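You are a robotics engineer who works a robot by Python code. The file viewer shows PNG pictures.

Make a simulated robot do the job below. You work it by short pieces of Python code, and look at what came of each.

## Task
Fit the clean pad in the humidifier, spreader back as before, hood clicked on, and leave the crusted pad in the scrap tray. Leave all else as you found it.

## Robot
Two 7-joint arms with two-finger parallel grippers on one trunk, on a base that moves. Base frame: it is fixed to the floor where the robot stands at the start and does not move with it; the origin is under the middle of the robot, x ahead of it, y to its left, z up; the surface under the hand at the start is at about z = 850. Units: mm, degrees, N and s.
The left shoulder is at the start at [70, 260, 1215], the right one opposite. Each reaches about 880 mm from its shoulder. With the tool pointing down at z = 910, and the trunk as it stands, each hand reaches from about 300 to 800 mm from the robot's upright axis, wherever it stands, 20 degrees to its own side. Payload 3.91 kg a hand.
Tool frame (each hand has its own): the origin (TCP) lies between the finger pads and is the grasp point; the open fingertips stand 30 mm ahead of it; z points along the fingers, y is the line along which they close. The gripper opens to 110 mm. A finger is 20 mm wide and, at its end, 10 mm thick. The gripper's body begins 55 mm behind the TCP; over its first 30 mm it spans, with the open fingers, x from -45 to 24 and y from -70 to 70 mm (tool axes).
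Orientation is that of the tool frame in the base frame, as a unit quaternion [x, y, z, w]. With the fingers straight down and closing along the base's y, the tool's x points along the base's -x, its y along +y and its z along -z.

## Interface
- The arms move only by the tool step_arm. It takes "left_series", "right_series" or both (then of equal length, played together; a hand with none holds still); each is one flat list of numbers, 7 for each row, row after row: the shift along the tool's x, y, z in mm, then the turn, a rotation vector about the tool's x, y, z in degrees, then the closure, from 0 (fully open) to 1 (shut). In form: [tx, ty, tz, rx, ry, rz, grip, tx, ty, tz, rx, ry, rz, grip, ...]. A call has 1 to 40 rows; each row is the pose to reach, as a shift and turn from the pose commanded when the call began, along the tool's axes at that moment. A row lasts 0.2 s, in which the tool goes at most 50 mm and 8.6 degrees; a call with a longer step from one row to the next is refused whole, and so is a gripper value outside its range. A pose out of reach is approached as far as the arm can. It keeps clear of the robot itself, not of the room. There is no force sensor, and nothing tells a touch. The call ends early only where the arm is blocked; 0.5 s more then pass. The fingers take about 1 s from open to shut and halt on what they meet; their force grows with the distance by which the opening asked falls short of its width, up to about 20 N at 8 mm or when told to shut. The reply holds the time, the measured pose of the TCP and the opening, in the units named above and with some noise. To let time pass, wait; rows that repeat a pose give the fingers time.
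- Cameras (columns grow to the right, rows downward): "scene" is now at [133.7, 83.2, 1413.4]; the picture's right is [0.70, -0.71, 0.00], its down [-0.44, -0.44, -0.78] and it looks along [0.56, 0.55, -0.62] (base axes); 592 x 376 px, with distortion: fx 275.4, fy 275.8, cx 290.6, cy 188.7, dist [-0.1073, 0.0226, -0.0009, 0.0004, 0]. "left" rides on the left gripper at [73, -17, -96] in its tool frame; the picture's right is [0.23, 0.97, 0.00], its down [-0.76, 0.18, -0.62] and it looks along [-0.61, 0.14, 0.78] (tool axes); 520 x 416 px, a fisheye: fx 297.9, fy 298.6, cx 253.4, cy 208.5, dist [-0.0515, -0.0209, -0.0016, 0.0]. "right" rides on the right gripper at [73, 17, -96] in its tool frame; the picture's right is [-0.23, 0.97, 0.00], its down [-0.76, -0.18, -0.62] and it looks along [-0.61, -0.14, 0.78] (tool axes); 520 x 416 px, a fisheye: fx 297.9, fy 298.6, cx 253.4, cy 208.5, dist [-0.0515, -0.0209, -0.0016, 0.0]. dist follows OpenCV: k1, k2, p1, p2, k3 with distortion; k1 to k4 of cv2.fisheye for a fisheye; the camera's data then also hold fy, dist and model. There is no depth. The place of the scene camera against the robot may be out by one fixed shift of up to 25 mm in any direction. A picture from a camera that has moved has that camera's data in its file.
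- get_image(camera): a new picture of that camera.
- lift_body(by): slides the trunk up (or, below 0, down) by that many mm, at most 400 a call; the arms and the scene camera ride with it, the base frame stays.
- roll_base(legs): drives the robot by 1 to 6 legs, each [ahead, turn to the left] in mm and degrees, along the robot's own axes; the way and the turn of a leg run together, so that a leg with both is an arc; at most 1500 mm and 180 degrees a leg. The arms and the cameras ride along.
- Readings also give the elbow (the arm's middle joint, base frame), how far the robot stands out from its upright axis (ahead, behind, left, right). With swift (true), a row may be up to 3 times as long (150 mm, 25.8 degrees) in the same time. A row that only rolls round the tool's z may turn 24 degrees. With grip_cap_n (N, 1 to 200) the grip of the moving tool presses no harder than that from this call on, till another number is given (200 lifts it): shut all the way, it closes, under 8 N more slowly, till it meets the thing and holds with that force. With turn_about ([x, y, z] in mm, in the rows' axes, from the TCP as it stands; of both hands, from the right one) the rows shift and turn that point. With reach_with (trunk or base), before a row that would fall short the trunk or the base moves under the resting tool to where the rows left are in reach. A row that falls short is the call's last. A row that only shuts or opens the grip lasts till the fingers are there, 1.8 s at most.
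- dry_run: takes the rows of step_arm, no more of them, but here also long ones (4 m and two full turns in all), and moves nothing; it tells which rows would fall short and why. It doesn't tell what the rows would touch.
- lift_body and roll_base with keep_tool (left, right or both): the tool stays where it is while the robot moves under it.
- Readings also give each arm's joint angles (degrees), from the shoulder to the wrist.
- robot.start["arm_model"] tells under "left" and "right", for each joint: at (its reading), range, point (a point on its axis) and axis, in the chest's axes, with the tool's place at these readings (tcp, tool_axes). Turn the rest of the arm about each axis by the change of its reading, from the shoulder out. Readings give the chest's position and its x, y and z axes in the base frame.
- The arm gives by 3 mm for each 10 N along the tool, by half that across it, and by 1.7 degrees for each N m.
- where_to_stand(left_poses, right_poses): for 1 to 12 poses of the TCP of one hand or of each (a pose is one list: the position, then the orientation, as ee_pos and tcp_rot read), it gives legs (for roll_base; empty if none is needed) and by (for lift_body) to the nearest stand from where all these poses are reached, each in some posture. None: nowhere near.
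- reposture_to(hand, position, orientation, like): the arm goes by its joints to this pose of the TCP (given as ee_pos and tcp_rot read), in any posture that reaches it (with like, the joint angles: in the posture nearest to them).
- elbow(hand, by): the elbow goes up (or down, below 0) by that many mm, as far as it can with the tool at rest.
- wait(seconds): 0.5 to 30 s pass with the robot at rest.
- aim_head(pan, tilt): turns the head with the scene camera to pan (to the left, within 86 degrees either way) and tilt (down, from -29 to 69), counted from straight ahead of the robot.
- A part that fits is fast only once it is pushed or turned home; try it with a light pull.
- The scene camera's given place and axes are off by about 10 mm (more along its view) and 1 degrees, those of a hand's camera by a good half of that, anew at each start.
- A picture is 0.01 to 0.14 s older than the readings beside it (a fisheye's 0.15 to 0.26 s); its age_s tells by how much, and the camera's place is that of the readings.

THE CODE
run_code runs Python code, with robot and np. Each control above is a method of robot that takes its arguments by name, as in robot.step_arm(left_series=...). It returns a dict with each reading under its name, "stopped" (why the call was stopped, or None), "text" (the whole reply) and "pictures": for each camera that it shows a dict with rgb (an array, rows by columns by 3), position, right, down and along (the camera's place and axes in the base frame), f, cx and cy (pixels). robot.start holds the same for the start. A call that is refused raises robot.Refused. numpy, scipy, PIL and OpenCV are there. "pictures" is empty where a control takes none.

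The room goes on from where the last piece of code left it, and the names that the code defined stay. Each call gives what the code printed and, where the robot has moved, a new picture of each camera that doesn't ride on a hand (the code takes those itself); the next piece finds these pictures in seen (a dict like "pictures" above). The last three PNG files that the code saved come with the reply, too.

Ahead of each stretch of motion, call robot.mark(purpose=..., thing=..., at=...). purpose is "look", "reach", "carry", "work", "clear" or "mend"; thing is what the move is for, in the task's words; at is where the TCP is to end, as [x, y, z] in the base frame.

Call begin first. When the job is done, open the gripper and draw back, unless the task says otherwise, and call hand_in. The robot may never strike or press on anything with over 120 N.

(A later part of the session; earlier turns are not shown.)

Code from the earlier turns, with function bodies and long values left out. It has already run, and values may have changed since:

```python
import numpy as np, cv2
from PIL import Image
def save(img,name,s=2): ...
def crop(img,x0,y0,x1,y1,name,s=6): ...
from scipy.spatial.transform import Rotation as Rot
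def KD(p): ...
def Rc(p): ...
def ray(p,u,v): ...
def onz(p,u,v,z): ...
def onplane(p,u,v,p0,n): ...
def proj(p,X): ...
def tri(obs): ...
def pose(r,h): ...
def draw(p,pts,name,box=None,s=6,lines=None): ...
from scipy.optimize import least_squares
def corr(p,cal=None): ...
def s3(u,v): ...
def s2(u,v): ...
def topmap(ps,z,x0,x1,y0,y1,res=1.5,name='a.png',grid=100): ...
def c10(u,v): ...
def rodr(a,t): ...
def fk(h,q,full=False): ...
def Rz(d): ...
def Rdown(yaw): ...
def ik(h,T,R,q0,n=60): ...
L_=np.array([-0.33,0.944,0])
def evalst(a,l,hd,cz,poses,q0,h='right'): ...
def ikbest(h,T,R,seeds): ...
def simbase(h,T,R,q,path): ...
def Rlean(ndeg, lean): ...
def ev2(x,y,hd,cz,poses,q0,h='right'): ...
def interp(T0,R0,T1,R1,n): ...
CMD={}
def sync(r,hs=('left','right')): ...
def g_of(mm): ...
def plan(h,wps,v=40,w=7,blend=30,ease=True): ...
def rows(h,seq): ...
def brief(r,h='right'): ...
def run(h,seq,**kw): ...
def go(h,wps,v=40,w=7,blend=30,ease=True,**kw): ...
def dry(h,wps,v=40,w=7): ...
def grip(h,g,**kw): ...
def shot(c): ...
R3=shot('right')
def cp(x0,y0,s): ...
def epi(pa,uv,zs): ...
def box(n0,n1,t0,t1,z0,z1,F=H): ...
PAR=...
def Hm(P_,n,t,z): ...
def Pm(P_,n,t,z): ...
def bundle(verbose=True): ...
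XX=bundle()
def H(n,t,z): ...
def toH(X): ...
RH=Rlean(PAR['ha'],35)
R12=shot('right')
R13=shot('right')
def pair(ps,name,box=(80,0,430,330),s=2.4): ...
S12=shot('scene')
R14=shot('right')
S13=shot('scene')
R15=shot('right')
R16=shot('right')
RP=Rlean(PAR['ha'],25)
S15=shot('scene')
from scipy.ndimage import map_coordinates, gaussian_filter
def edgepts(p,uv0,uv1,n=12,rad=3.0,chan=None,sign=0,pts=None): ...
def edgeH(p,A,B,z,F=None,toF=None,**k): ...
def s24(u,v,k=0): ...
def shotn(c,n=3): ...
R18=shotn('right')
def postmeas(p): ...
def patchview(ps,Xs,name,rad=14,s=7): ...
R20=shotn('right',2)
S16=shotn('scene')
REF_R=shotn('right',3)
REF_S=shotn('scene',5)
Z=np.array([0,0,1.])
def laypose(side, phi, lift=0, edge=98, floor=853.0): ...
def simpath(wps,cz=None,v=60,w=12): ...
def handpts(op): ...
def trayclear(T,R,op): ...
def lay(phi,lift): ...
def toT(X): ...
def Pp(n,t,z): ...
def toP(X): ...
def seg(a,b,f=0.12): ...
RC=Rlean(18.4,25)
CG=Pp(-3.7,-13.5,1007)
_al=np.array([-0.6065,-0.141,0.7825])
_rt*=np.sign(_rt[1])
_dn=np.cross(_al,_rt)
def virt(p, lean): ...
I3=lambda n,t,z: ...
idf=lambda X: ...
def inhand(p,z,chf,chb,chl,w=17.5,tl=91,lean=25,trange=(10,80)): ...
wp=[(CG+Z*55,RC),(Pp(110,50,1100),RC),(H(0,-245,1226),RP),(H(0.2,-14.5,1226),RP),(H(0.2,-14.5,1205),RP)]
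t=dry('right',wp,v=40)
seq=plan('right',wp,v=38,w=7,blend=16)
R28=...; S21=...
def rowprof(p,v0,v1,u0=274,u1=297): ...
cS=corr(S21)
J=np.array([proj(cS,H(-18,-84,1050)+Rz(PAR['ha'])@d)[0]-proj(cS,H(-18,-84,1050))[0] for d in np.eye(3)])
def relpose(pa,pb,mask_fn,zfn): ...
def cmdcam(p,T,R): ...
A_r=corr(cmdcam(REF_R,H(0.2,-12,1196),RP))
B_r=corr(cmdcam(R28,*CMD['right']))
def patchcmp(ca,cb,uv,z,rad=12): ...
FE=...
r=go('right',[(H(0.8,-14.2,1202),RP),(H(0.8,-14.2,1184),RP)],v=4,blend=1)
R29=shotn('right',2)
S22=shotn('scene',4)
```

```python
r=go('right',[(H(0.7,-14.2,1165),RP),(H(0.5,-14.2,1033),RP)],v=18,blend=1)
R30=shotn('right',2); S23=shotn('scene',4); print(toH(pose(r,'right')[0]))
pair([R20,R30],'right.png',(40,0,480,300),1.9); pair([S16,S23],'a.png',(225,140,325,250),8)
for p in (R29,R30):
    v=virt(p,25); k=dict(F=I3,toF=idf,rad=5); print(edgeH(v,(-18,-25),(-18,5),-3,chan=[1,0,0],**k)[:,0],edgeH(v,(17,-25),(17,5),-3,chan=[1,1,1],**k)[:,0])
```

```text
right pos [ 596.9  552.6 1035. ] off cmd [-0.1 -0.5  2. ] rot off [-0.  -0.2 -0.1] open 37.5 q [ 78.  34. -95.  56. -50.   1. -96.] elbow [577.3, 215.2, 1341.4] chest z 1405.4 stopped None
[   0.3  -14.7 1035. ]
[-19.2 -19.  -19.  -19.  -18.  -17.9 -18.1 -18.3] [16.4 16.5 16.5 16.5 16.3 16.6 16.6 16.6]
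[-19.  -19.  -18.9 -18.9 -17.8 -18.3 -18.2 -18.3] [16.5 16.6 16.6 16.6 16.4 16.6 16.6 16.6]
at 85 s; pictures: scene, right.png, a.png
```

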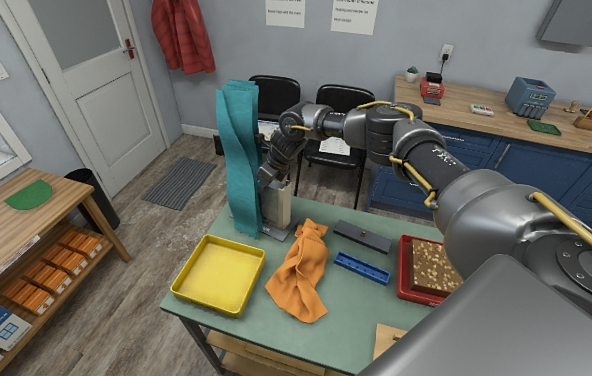

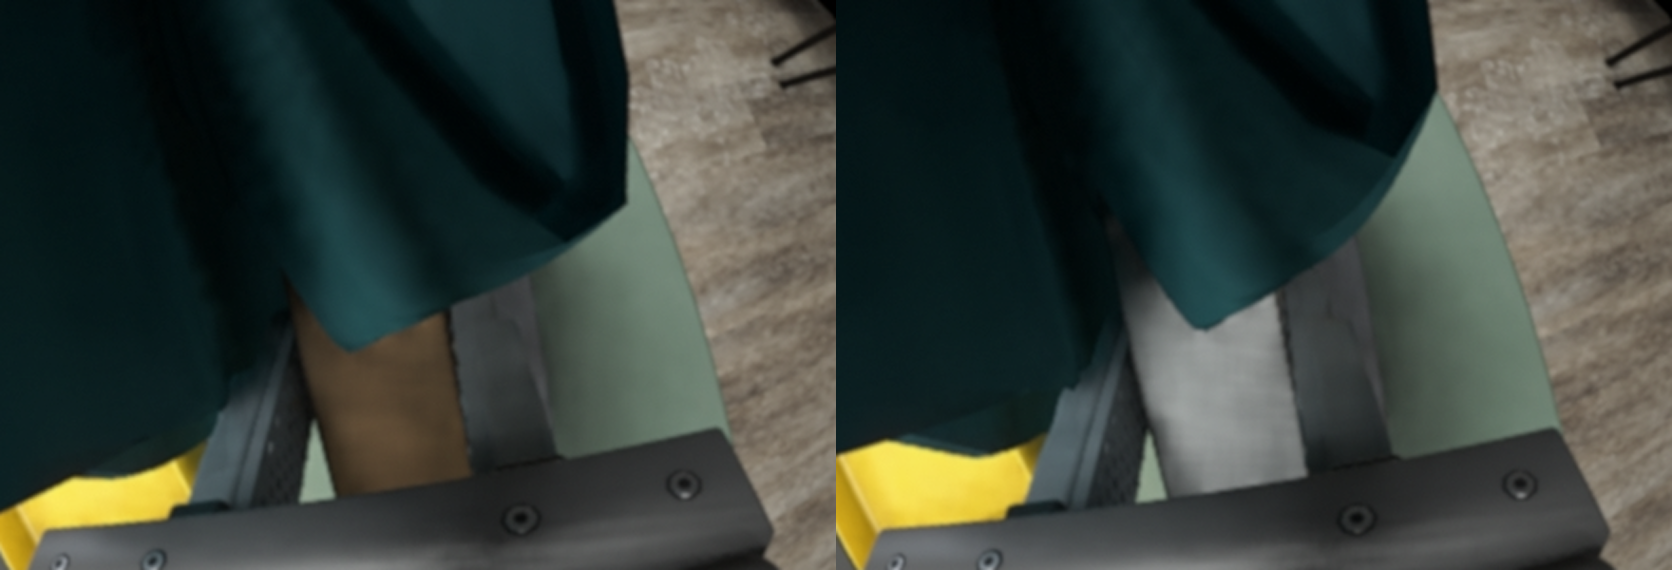

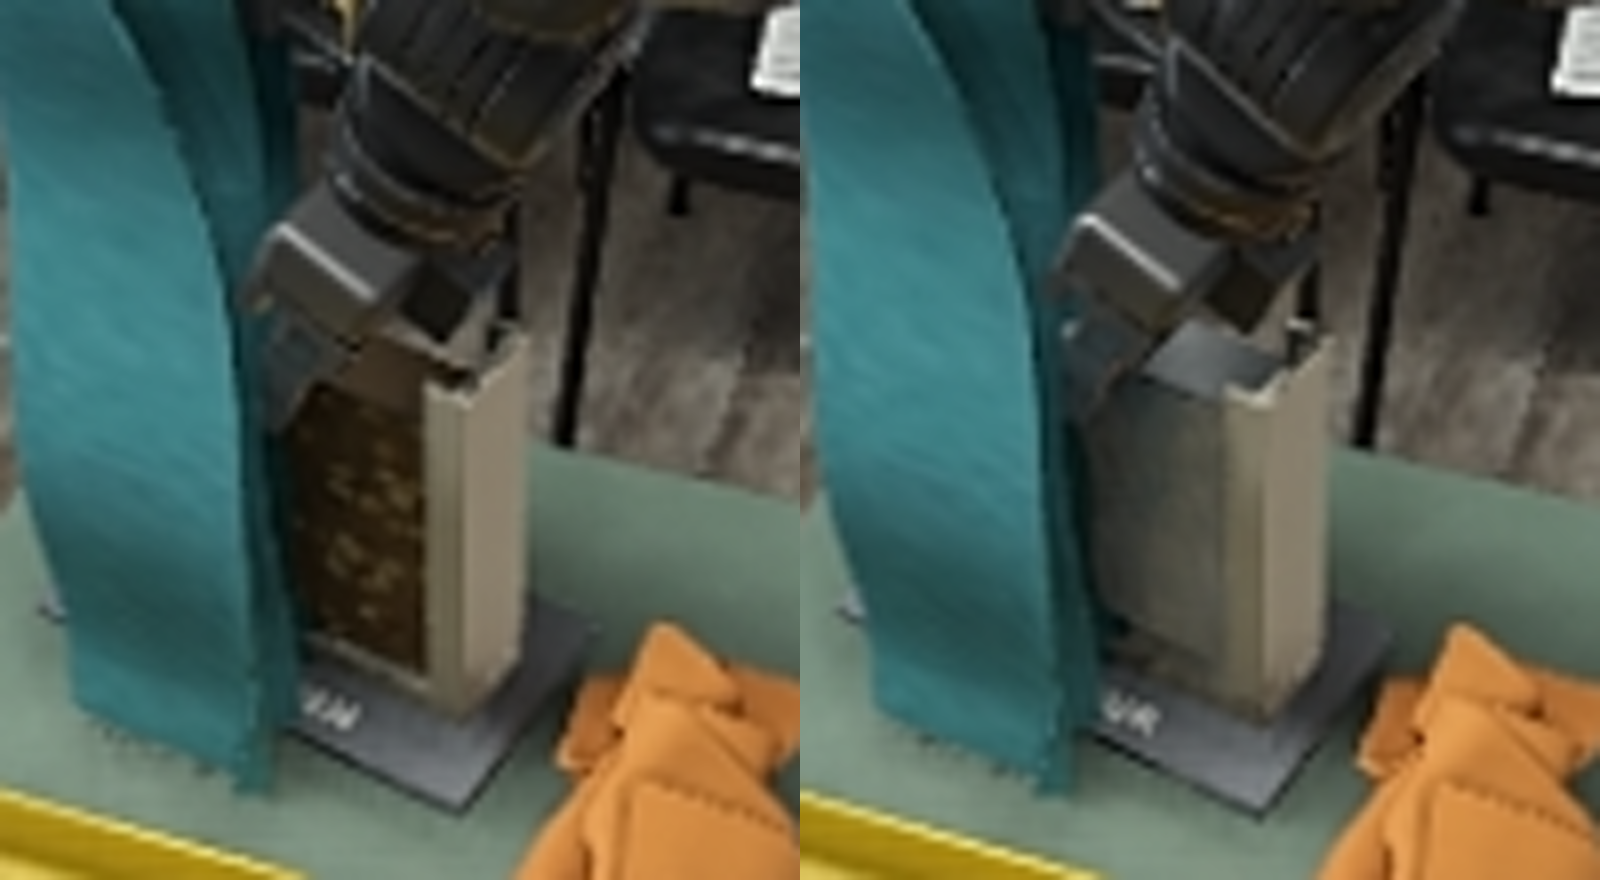

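```python
r=go('right',[(H(0.5,-14.2,1022),RP)],v=5)
R31=shotn('right',2); print(toH(pose(r,'right')[0]))
robot.mark(purpose='clear',thing='clean pad',at=H(0.3,-70,1098).tolist())
r=grip('right',g_of(54))
R32=shotn('right',2); pair([R31,R32],'b.png',(40,0,480,300),1.9)
r=go('right',[(H(0.3,-22,1070),RP),(H(0.3,-70,1098),RP)],v=30,blend=18)
R33=shotn('right',3); S24=shotn('scene',4)
pair([R18,R33],'right.png',(150,0,350,260),4); pair([S15,S24],'a.png',(225,140,325,250),8)
postmeas(R33)
print('pad front n',edgeH(R33,(-18,-5),(-18,-70),1024,chan=[1,1,1])[:,0],'back',edgeH(R33,(17,20),(17,-70),1024,chan=[1,1,1])[:,0],'end',edgeH(R33,(-14,-84),(14,-84),1024,chan=[1,1,1],rad=4)[:,1])
```

```text
right pos [ 596.6  552.1 1025. ] off cmd [-0.4 -1.   3. ] rot off [ 0.  -0.1 -0.2] open 37.5 q [ 78.  33. -95.  55. -49.   1. -96.] elbow [582.2, 214.9, 1331.6] chest z 1405.4 stopped None
[  -0.   -15.1 1025. ]
right pos [ 596.2  552.6 1024.9] off cmd [-0.8 -0.5  2.9] rot off [ 0.  -0.1 -0.2] open 53.6 q [ 78.  33. -95.  55. -49.   1. -96.] elbow [577.6, 217.0, 1333.1] chest z 1405.4 stopped None
right pos [ 602.   496.9 1098.8] off cmd [-1.2 -0.7  0.8] rot off [ 0.  -0.1 -0.2] open 53.6 q [ 83.  46. -92.  77. -58.  -4. -89.] elbow [630.9, 154.7, 1370.9] chest z 1405.4 stopped None
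 post outer end t [-95.3 -95.4 -95.4 -95.4 -95.4 -95.5 -95.6 -95.6]
 post inner end t [-89.2 -89.3 -89.3 -89.3 -89.4 -89.4 -89.5 -89.6]
 front flange in [-20.1 -20.4 -20.2]
 back flange out n [23.6 23.8 23.8 23.8] in [19.7 19.7 19.5]
pad front n [-17.4 -17.4 -17.7 -17.7 -17.5 -17.3 -17.2 -17.2] back [18.9 17.6 17.7 17.6 17.5 17.6 17.5 17.5] end [-85.6 -85.5 -85.9 -85.9 -85.9 -86.  -86.2 -86.3]
at 88 s; pictures: scene, b.png, right.png, a.png
```

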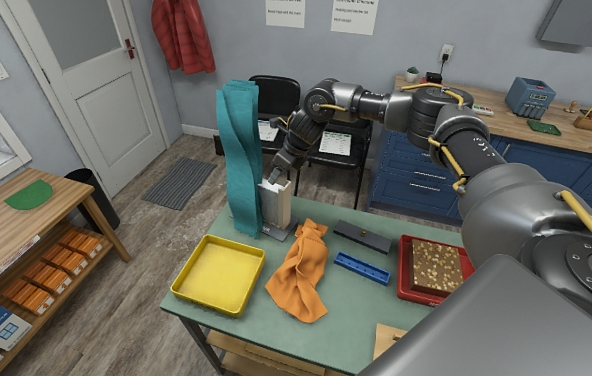

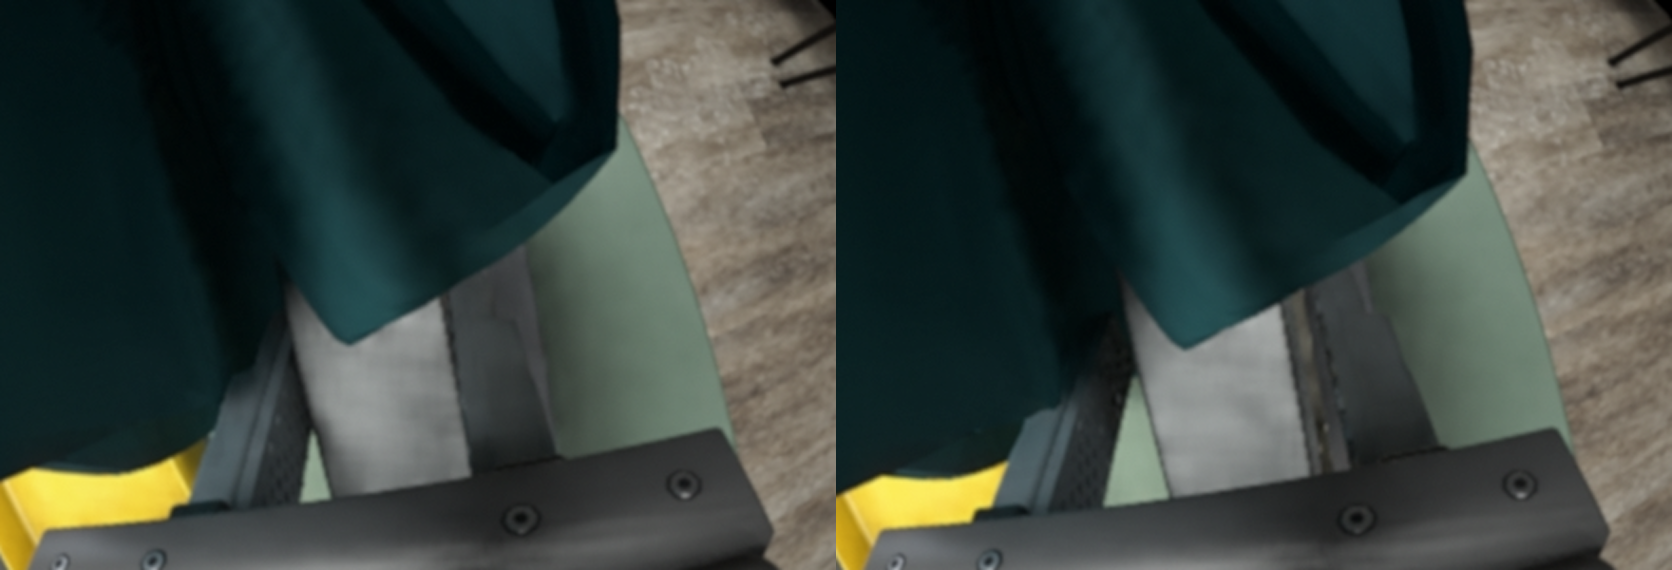

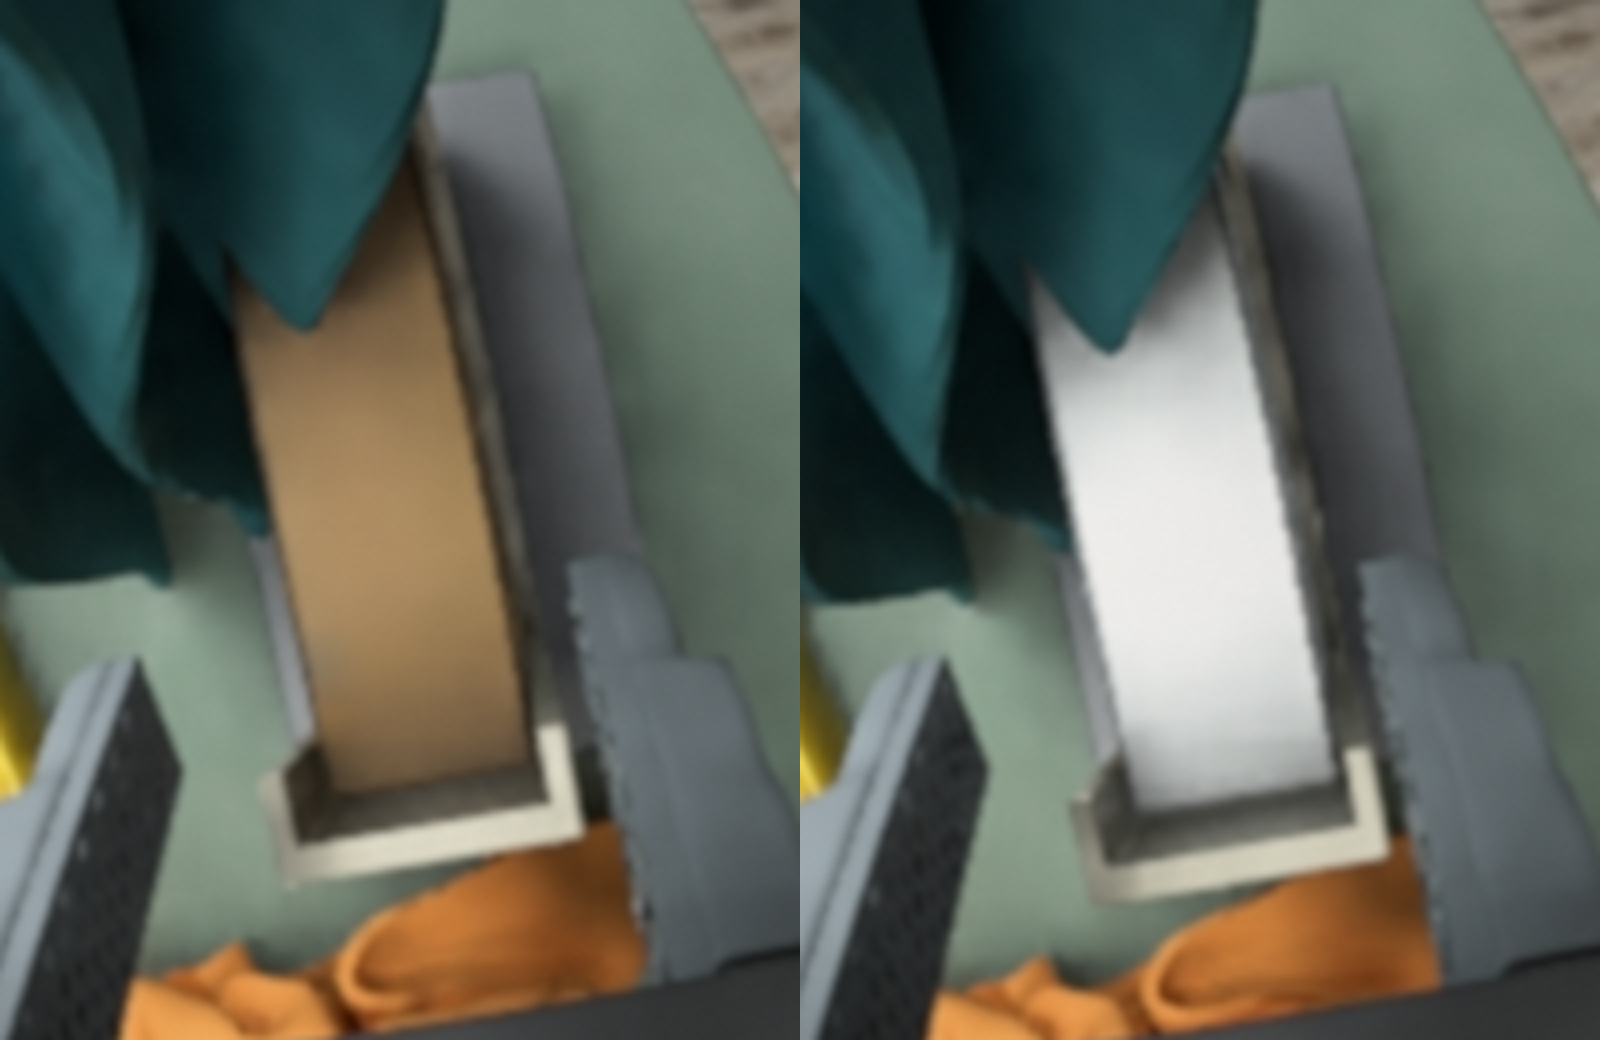

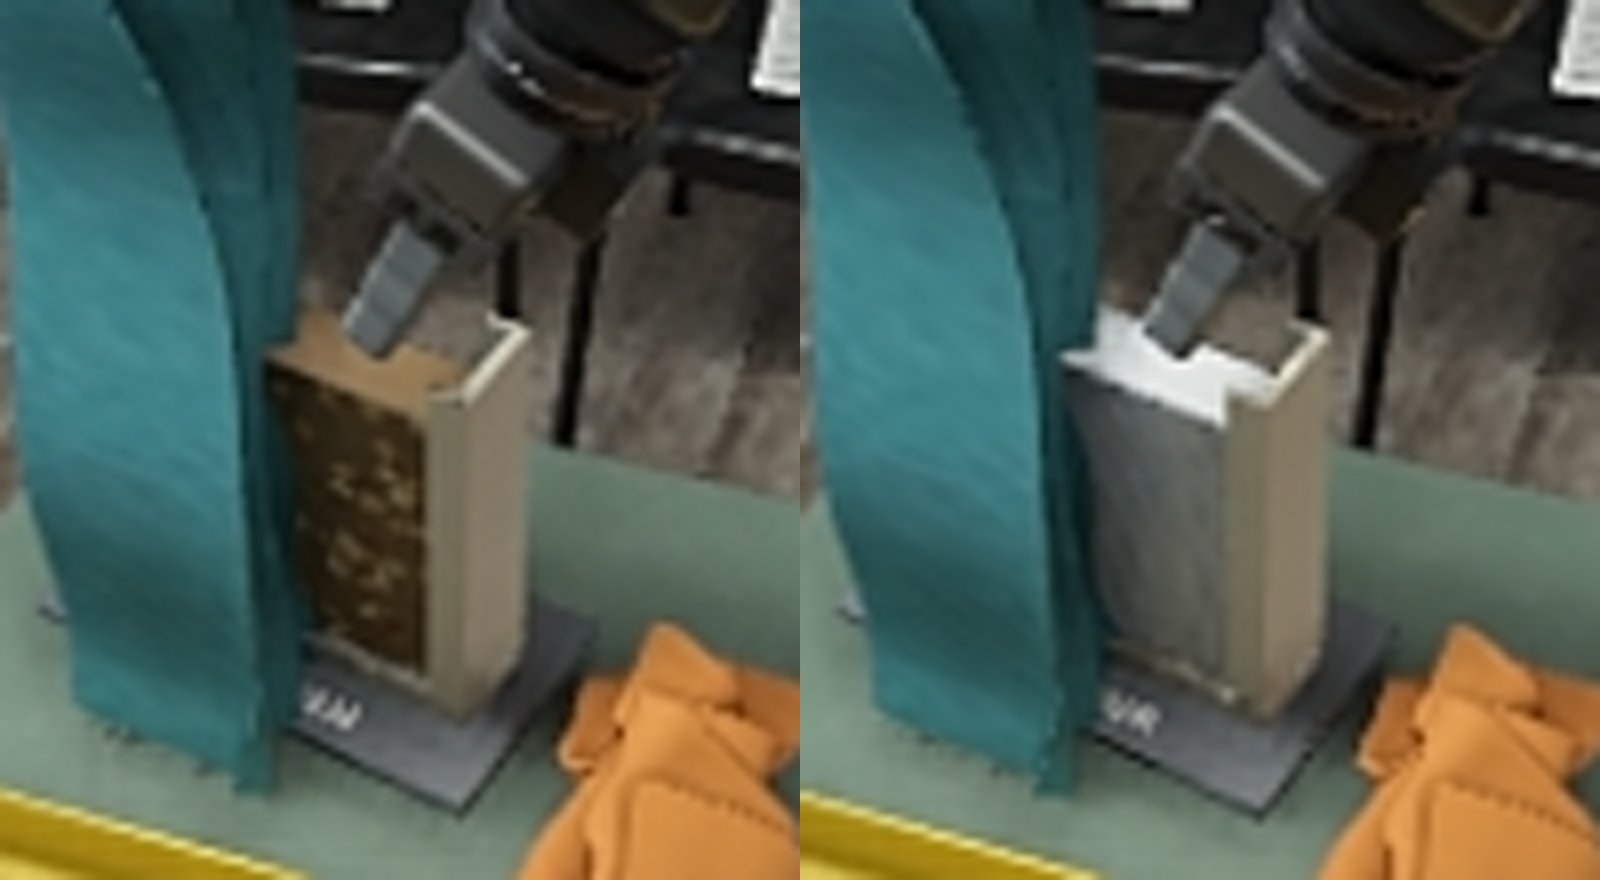

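```python
RS=Rlean(PAR['ha']+0.8,35); SG=np.array([612,178,880.])
robot.mark(purpose='reach',thing='spreader',at=SG.tolist())
r=go('right',[(H(5,-190,1090),RP),(SG+[0,0,75],RS,g_of(56)),(SG+[0,0,25],RS),(SG,RS,g_of(56))],v=38,blend=25)
R34=shotn('right',2); pair([R16,R34],'right.png')
```

```text
right pos [611.7 176.1 879.9] off cmd [-0.3 -1.9 -0.1] rot off [-0.  -0.1 -0. ] open 55.8 q [  44.   76. -110.   97.    8.   -5. -112.] elbow [653.1, -77.6, 1311.3] chest z 1406.2 stopped None
at 91 s; pictures: scene, right.png
```

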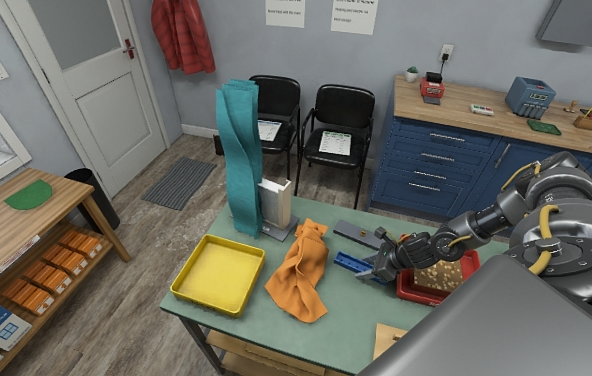

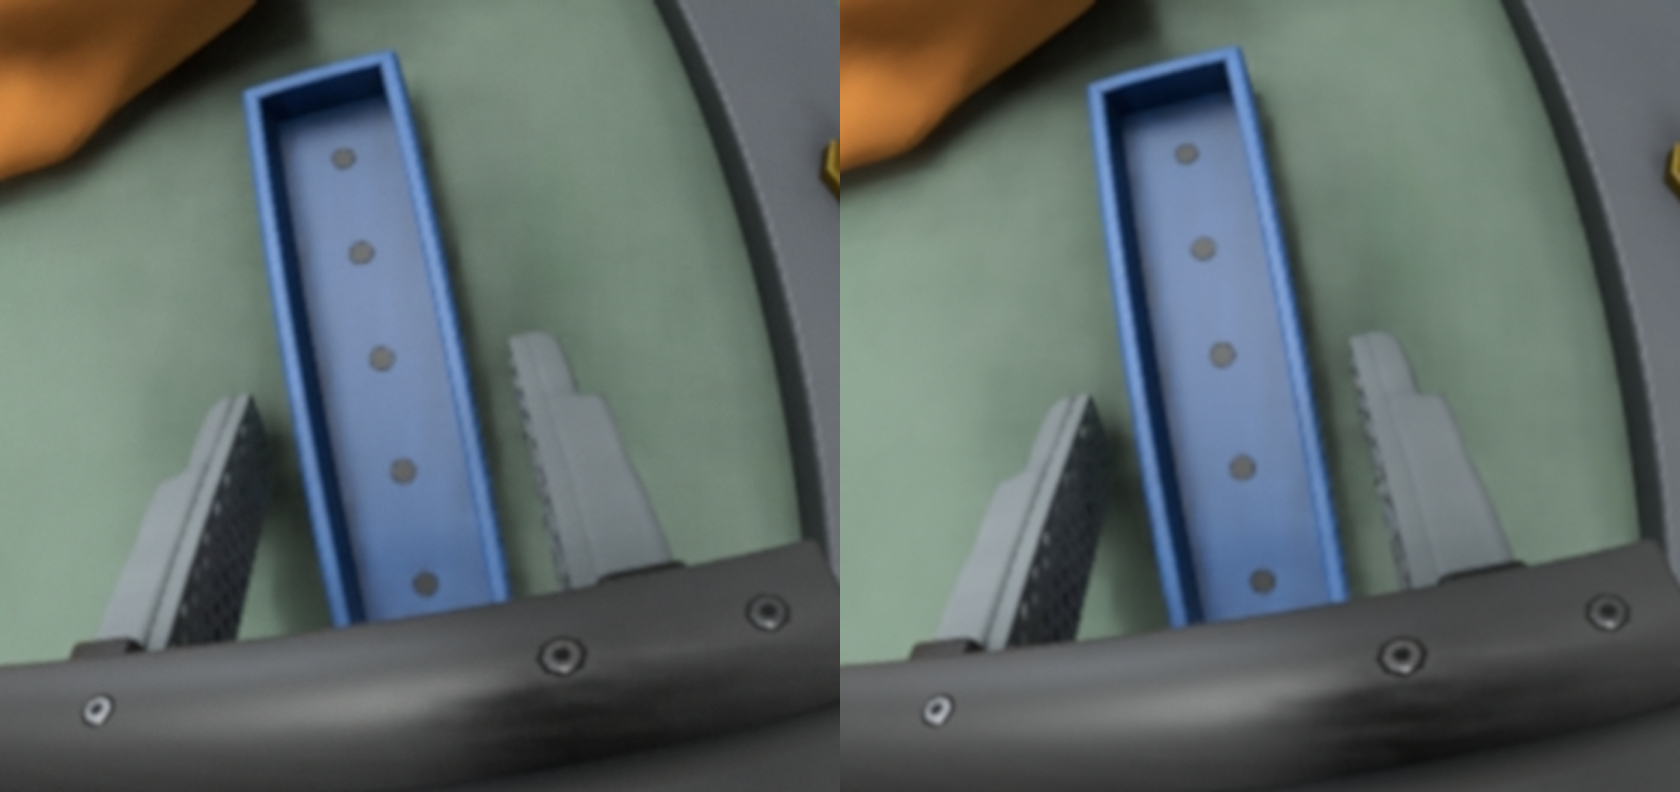

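```python
r=grip('right',1.0); assert 34<r['right_opening']<41
R35=shotn('right',2)
def blob(p,uv,rad=8,kind='hole'):
    img=p['rgb'].astype(float); u,v=int(round(uv[0])),int(round(uv[1]))
    for it in range(2):
        P_=img[v-rad:v+rad+1,u-rad:u+rad+1]
        m=(P_[...,0]-P_[...,2])/(P_.sum(2)+30); lo,hi=np.percentile(m,30),np.percentile(m,93); w=np.clip((m-(lo+0.35*(hi-lo)))/(0.3*(hi-lo)),0,1)
        yy,xx=np.mgrid[-rad:rad+1,-rad:rad+1]; c=np.array([u+(w*xx).sum()/w.sum(),v+(w*yy).sum()/w.sum()]); u,v=int(round(c[0])),int(round(c[1]))
    return c
H15=[s24(*q) for q in [(341,147),(358,244),(377,354),(398,471),(419,589)]]
def holes(p,idx=range(5),init=H15):
    uv=[blob(p,init[i]) for i in idx]; v=corr(virt(p,35))
    X=np.array([onz(v,*q,-24) for q in uv]); sp=np.linalg.norm(X[0]-X[-1])/(list(idx)[-1]-list(idx)[0]); return uv,X,sp
uv0,X0,sp0=holes(R15); cam=corr(virt(R15,35))['position']
def spr_inhand(p,idx=range(5),init=H15):
    uv,X,sp=holes(p,idx,init); X=cam+(X-cam)*sp0/sp; d=X-X0[list(idx)]; print('shift vs first grip',d.mean(0).round(2).tolist(),'n per hole',d[:,0].round(2).tolist(),'t per hole',d[:,1].round(2).tolist()); return uv,d.mean(0)
print(X0,sp0)
uv35,d35=spr_inhand(R35,init=[s24(*q,1) for q in [(1184,154),(1201,249),(1220,354),(1240,468),(1261,581)]])
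SZ=1052-d35[2]; ST=-17.5-d35[1]; print(SZ,ST)
robot.mark(purpose='carry',thing='spreader',at=H(0.3,ST,SZ).tolist())
wp=[(SG+[0,0,70],RS),(H(0,-215,1108),RH),(H(0.3,ST,1108),RH),(H(0.3,ST,SZ+32),RH)]
r=go('right',wp,v=36,blend=18)
R36=shotn('right',3); S25=shotn('scene',5); print(toH(pose(r,'right')[0]))
pair([R13,R36,R14],'right.png',(100,0,400,280),1.9); pair([S12,S25,S13],'a.png',(250,150,305,215),10)
```

```text
right pos [611.7 176.  880. ] off cmd [-0.3 -2.   0. ] rot off [-0.  -0.1 -0. ] open 37.2 q [  44.   76. -110.   97.    8.   -5. -113.] elbow [651.0, -79.9, 1309.8] chest z 1406.2 stopped None
[[ -0.1  78.5 -24. ]
 [ -0.3  52.9 -24. ]
 [ -0.4  27.4 -24. ]
 [ -0.5   1.9 -24. ]
 [ -0.6 -23.7 -24. ]] 25.548028224020584
shift vs first grip [-0.11, 0.39, -3.7] n per hole [-0.33, -0.2, -0.13, 0.03, 0.07] t per hole [0.37, 0.4, 0.41, 0.39, 0.37]
1055.6950938139635 -17.888027627388105
right pos [ 596.2  546.3 1089.1] off cmd [-1.  -3.1  1.4] rot off [ 0.  -0.3 -0.1] open 37.6 q [ 80.  43. -90.  72. -45.  -4. -93.] elbow [617.6, 167.5, 1348.1] chest z 1403.5 stopped None
[  -1.1  -20.8 1089.1]
at 96 s; pictures: scene, right.png, a.png
```

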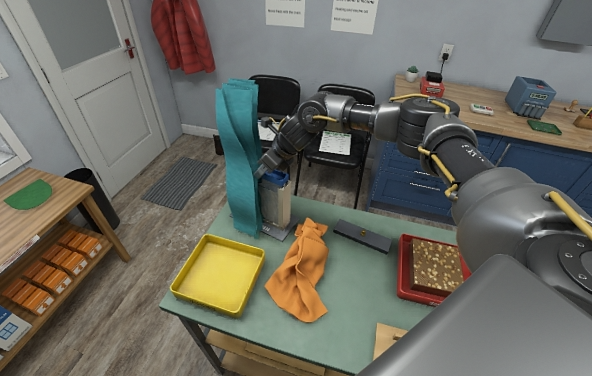

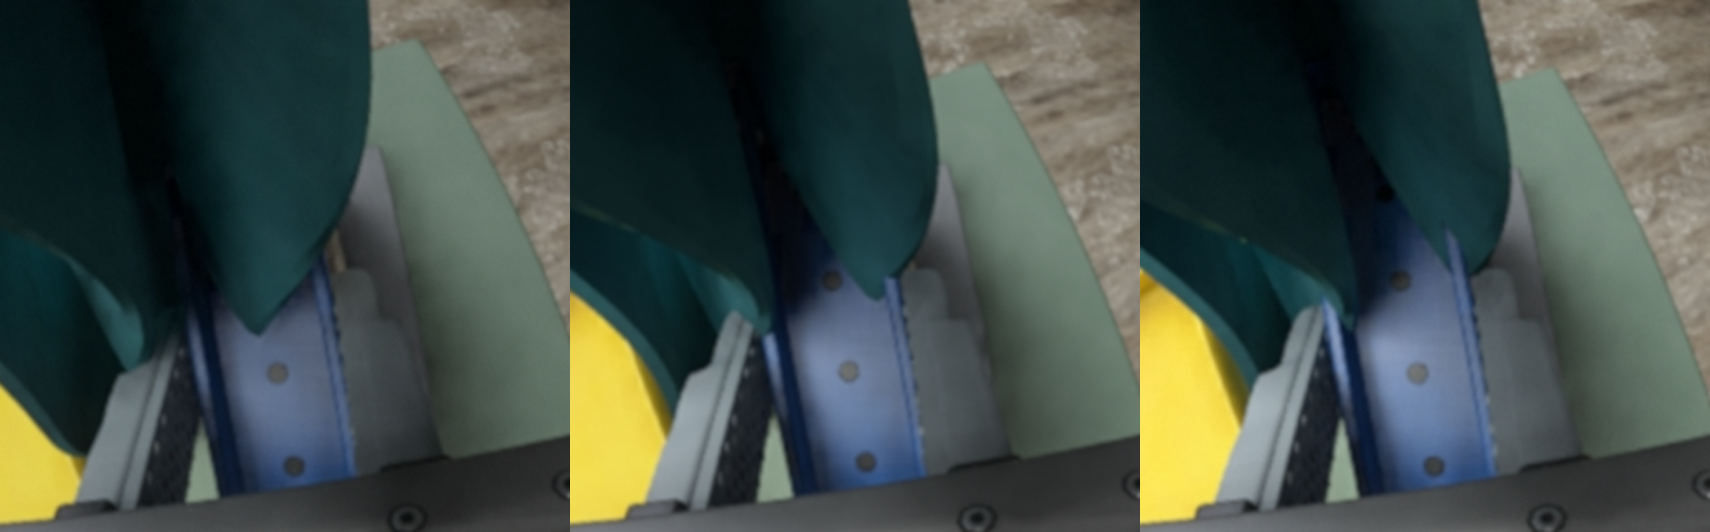

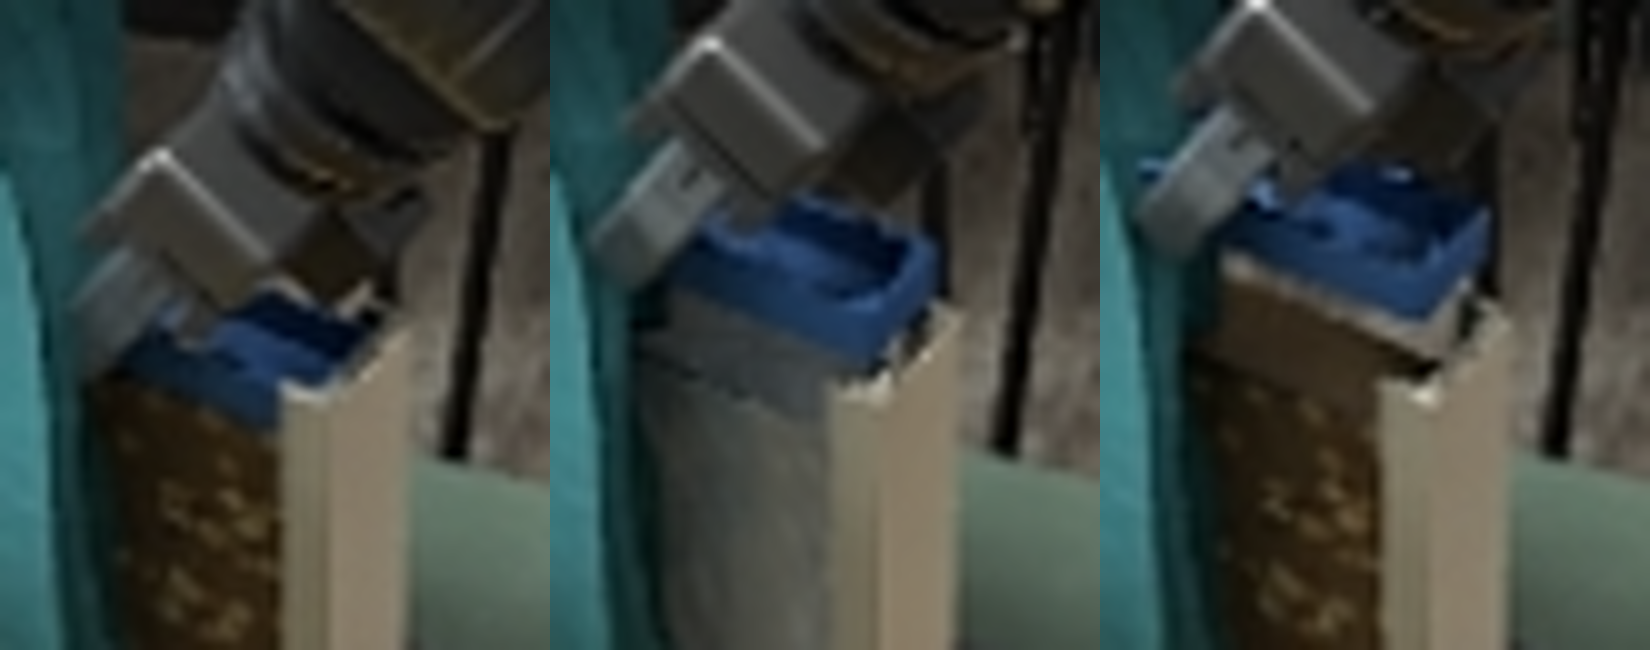

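```python
def relpose(pa,Ta,Ra,pb,Tb,Rb_,feats,verbose=True):
    # assuming picture a was taken at (Ta,Ra), where was the TCP for picture b?
    ca=corr(cmdcam(pa,Ta,Ra)); G=lambda p:gaussian_filter(np.log(p['rgb'].astype(float)+25),(0.8,0.8,0)); ia,ib=G(pa),G(pb); data=[]
    for uv,z,rad in feats:
        g=np.arange(-rad,rad+1); U,V=np.meshgrid(g+uv[0],g+uv[1]); U=U.ravel();V=V.ravel()
        X=np.array([onz(ca,u,v,z) for u,v in zip(U,V)]); A=np.stack([map_coordinates(ia[...,c],[V,U],order=1) for c in range(3)],1); data.append((X,A-A.mean(0)))
    RHm=Rz(PAR['ha'])
    def f(x):
        cb=corr(cmdcam(pb,Tb+RHm@x[:3],Rot.from_rotvec(RHm@np.radians(x[3:])).as_matrix()@Rb_)); res=[]
        for X,A in data:
            q=proj(cb,X); B=np.stack([map_coordinates(ib[...,c],[q[:,1],q[:,0]],order=1,mode='nearest') for c in range(3)],1); res.append((B-B.mean(0)-A).ravel()/0.1)
        return np.r_[np.concatenate(res),x[:2]/4,x[2]/1.0,x[3:]/0.5]
    s=least_squares(f,np.zeros(6)+1e-3,diff_step=None,x_scale=[1,1,1,.1,.1,.1],loss='soft_l1',f_scale=0.5,jac='3-point')
    sd=np.sqrt(np.diag(np.linalg.inv(s.jac.T@s.jac)))
    if verbose: print('offset n,t,z',s.x[:3].round(2).tolist(),'rot n,t,z',s.x[3:].round(2).tolist(),'sd',sd.round(2).tolist(),'rms',np.sqrt(np.mean(s.fun**2)).round(3))
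    return s.x
def showfe(p,feats,name):
    im=cv2.resize(p['rgb'],None,fx=2,fy=2).copy()
    for (u,v),z,rad in feats: cv2.rectangle(im,(2*int(u-rad),2*int(v-rad)),(2*int(u+rad),2*int(v+rad)),(255,0,255) if z==0 else (0,255,255),1)
    Image.fromarray(im).save(name)
cq=corr(cmdcam(R14,H(0.3,-17.5,1100),RH))
tcorn=onz(corr(R3),*s3(913,133),849)
def feats_for(c,extra=()):
    F=[(tuple(proj(c,tcorn)[0].round()),849,7)]
    for X in (tcorn-L_*90,tcorn-L_*170,tcorn-L_*240): F.append((tuple(proj(c,X)[0].round()),849,5))
    F+=[((u,v),0,11) for u,v in [(375,50),(410,75),(420,120),(440,160),(440,205),(385,25),(475,110)]]
    return F+list(extra)
F14=feats_for(cq,[(tuple(proj(cq,H(59.6,70,855))[0].round()),855,4),(tuple(proj(cq,XX['y1'])[0].round()),887,6)])
showfe(R14,F14,'a.png')
print('now vs lifted'); x1=relpose(R14,H(0.3,-17.5,1100),RH,R36,*CMD['right'],F14)
print('seated vs lifted'); x2=relpose(R14,H(0.3,-17.5,1100),RH,R13,H(0.3,-17.5,1052),RH,F14)
print('before grip vs lifted'); x3=relpose(R14,H(0.3,-17.5,1100),RH,R12,H(0.3,-17.5,1052),RH,F14)
_=spr_inhand(R36,[3,4],uv35); _=spr_inhand(R12,[3,4]); _=spr_inhand(R13,[3,4])
```

```text
now vs lifted
offset n,t,z [0.75, 1.38, 1.82] rot n,t,z [-0.0, -0.0, -0.04] sd [0.19, 0.29, 0.2, 0.03, 0.02, 0.03] rms 0.115
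seated vs lifted
offset n,t,z [0.76, 1.31, 2.93] rot n,t,z [0.0, 0.01, -0.02] sd [0.18, 0.27, 0.21, 0.03, 0.02, 0.03] rms 0.364
before grip vs lifted
offset n,t,z [0.03, 0.46, 3.59] rot n,t,z [-0.03, 0.1, 0.1] sd [0.18, 0.28, 0.2, 0.03, 0.02, 0.03] rms 0.369
shift vs first grip [-0.01, 0.46, -4.25] n per hole [-0.07, 0.05] t per hole [0.43, 0.49]
shift vs first grip [1.34, 0.41, -1.83] n per hole [1.45, 1.24] t per hole [0.38, 0.43]
shift vs first grip [-0.1, -0.07, -0.75] n per hole [-0.09, -0.11] t per hole [-0.1, -0.04]
at 96 s; pictures: a.png
```

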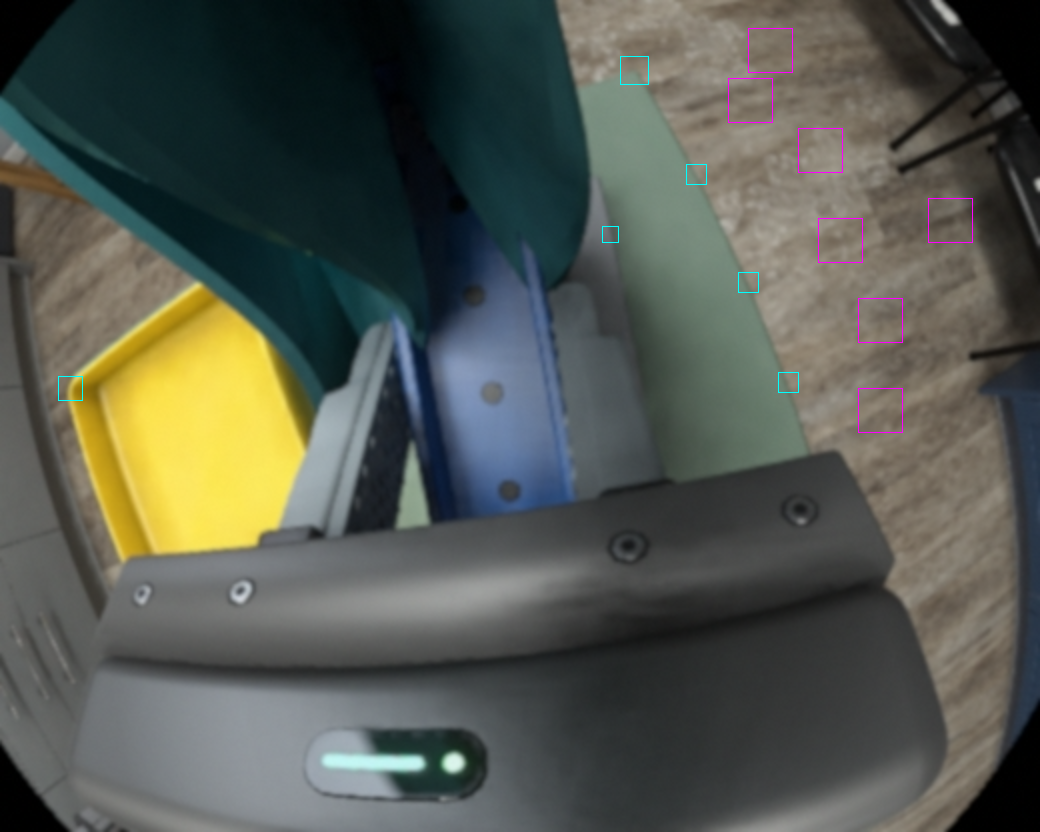

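```python
robot.mark(purpose='work',thing='spreader',at=H(0.3,ST,SZ).tolist())
r=go('right',[(H(0.3,ST,SZ+13),RH)],v=5)
R37=shotn('right',2); print(toH(pose(r,'right')[0]))
uv37,d37=spr_inhand(R37,[3,4],uv35)
S26=shotn('scene',3)
if abs(d37[1]-0.46)<0.6 and abs(d37[2]+4.25)<1.5:
    r=go('right',[(H(0.3,ST,SZ-2),RH)],v=6)
    R38=shotn('right',2); _=spr_inhand(R38,[3,4],uv35); S27=shotn('scene',3)
    pair([R13,R37,R38],'right.png',(100,0,400,280),1.9); pair([S12,S26,S27],'a.png',(250,150,305,215),10)
else: pair([S12,S25,S26],'a.png',(250,150,305,215),10)
```

```text
right pos [ 595.7  548.5 1081.5] off cmd [-1.5 -0.9 12.8] rot off [ 0.7 -0.  -0.1] open 37.5 q [ 78.  43. -90.  71. -44.  -4. -94.] elbow [615.8, 166.9, 1341.9] chest z 1404.2 stopped None
[  -1.3  -18.6 1081.5]
shift vs first grip [-0.01, 0.4, -3.97] n per hole [-0.04, 0.03] t per hole [0.38, 0.43]
right pos [ 596.6  549.  1064.2] off cmd [-0.6 -0.4 10.5] rot off [ 0.8 -0.1 -0.3] open 42.4 q [ 77.  42. -91.  70. -42.  -4. -94.] elbow [614.9, 167.9, 1333.3] chest z 1401.8 stopped None
shift vs first grip [-1.62, 0.64, 5.99] n per hole [-1.65, -1.58] t per hole [0.61, 0.67]
at 99 s; pictures: scene, right.png, a.png
```

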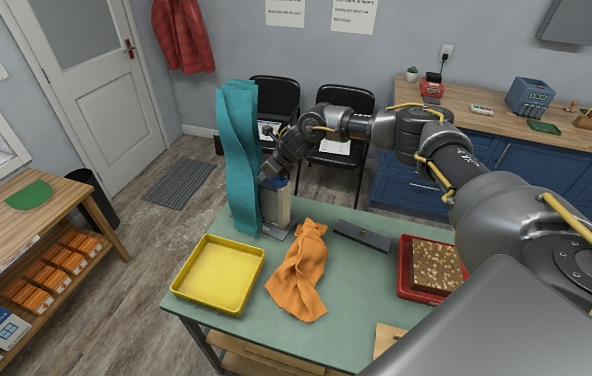

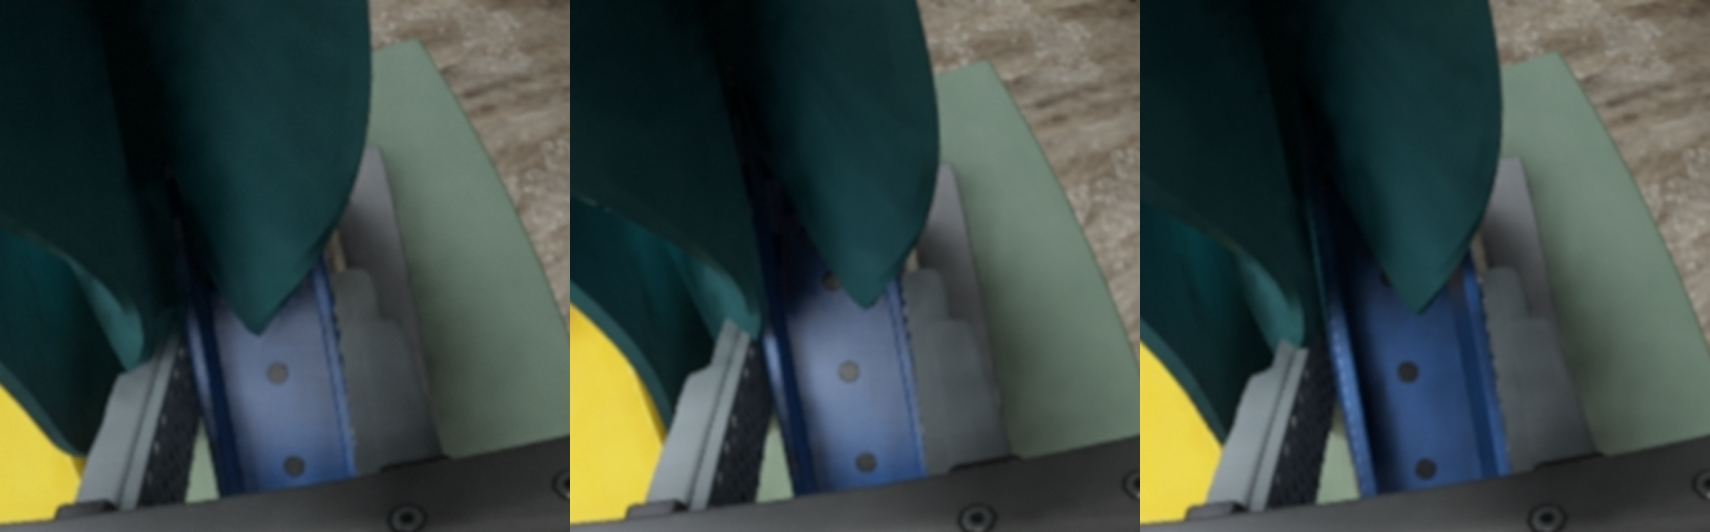

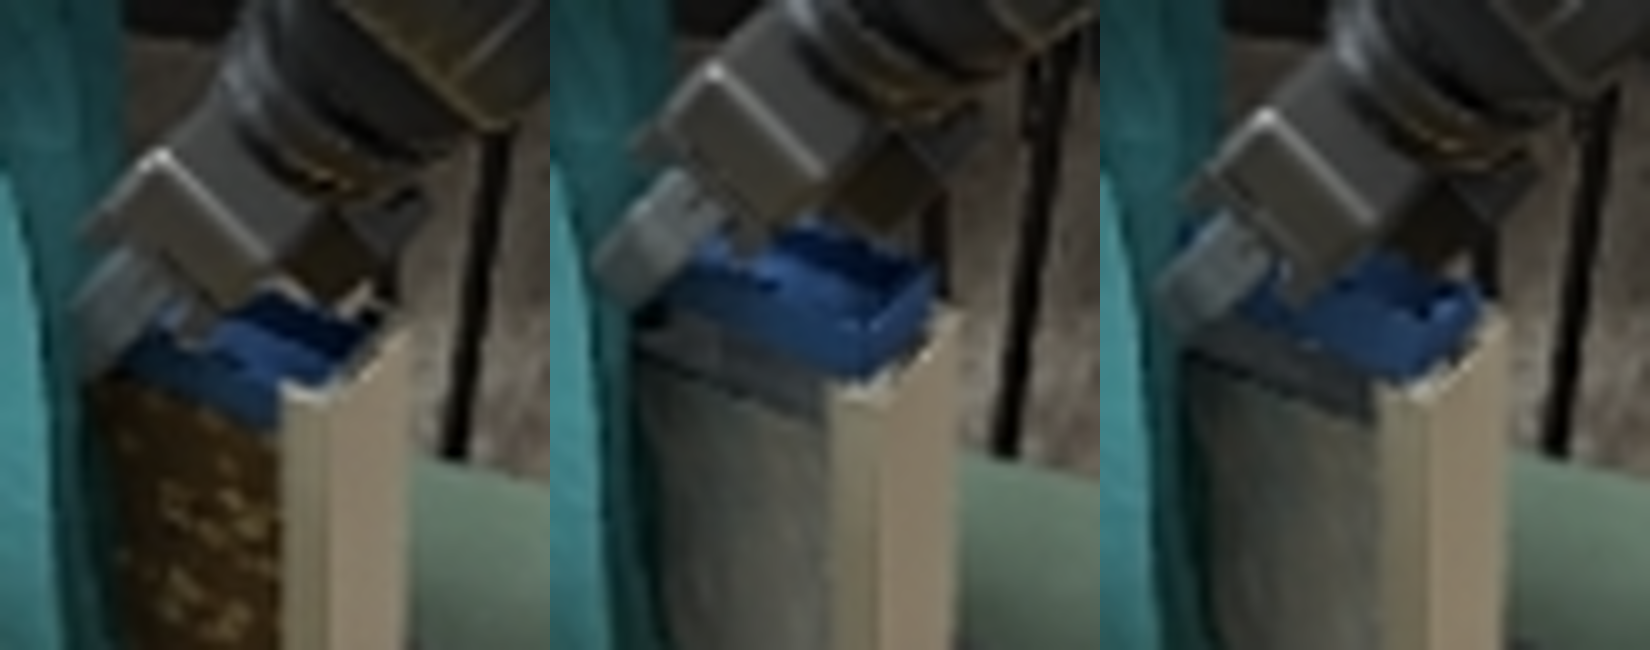

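```python
robot.mark(purpose='mend',thing='spreader',at=H(0.3,ST,SZ+8).tolist())
r=go('right',[(H(0.3,ST,SZ+8),RH)],v=5)
R39=shotn('right',4); S28=shotn('scene',5); print(toH(pose(r,'right')[0]))
def boost(img,g=0.6): return (255*(img/255.)**g).astype(np.uint8)
Image.fromarray(np.hstack([cv2.resize(boost(p['rgb'][110:275,170:320]),None,fx=5.5,fy=5.5,interpolation=cv2.INTER_CUBIC) for p in (R37,R39)])).save('right.png')
Image.fromarray(np.hstack([cv2.resize(boost(p['rgb'][160:200,255:300],.8),None,fx=18,fy=18,interpolation=cv2.INTER_CUBIC) for p in (S26,S28)])).save('a.png')
```

```text
right pos [ 597.5  549.  1064.5] off cmd [ 0.3 -0.4  0.8] rot off [ 0.1 -0.2 -0.1] open 42.1 q [ 77.  42. -91.  70. -43.  -4. -94.] elbow [617.2, 166.8, 1334.9] chest z 1403.4 stopped None
[   0.5  -18.3 1064.5]
at 100 s; pictures: scene, right.png, a.png
```

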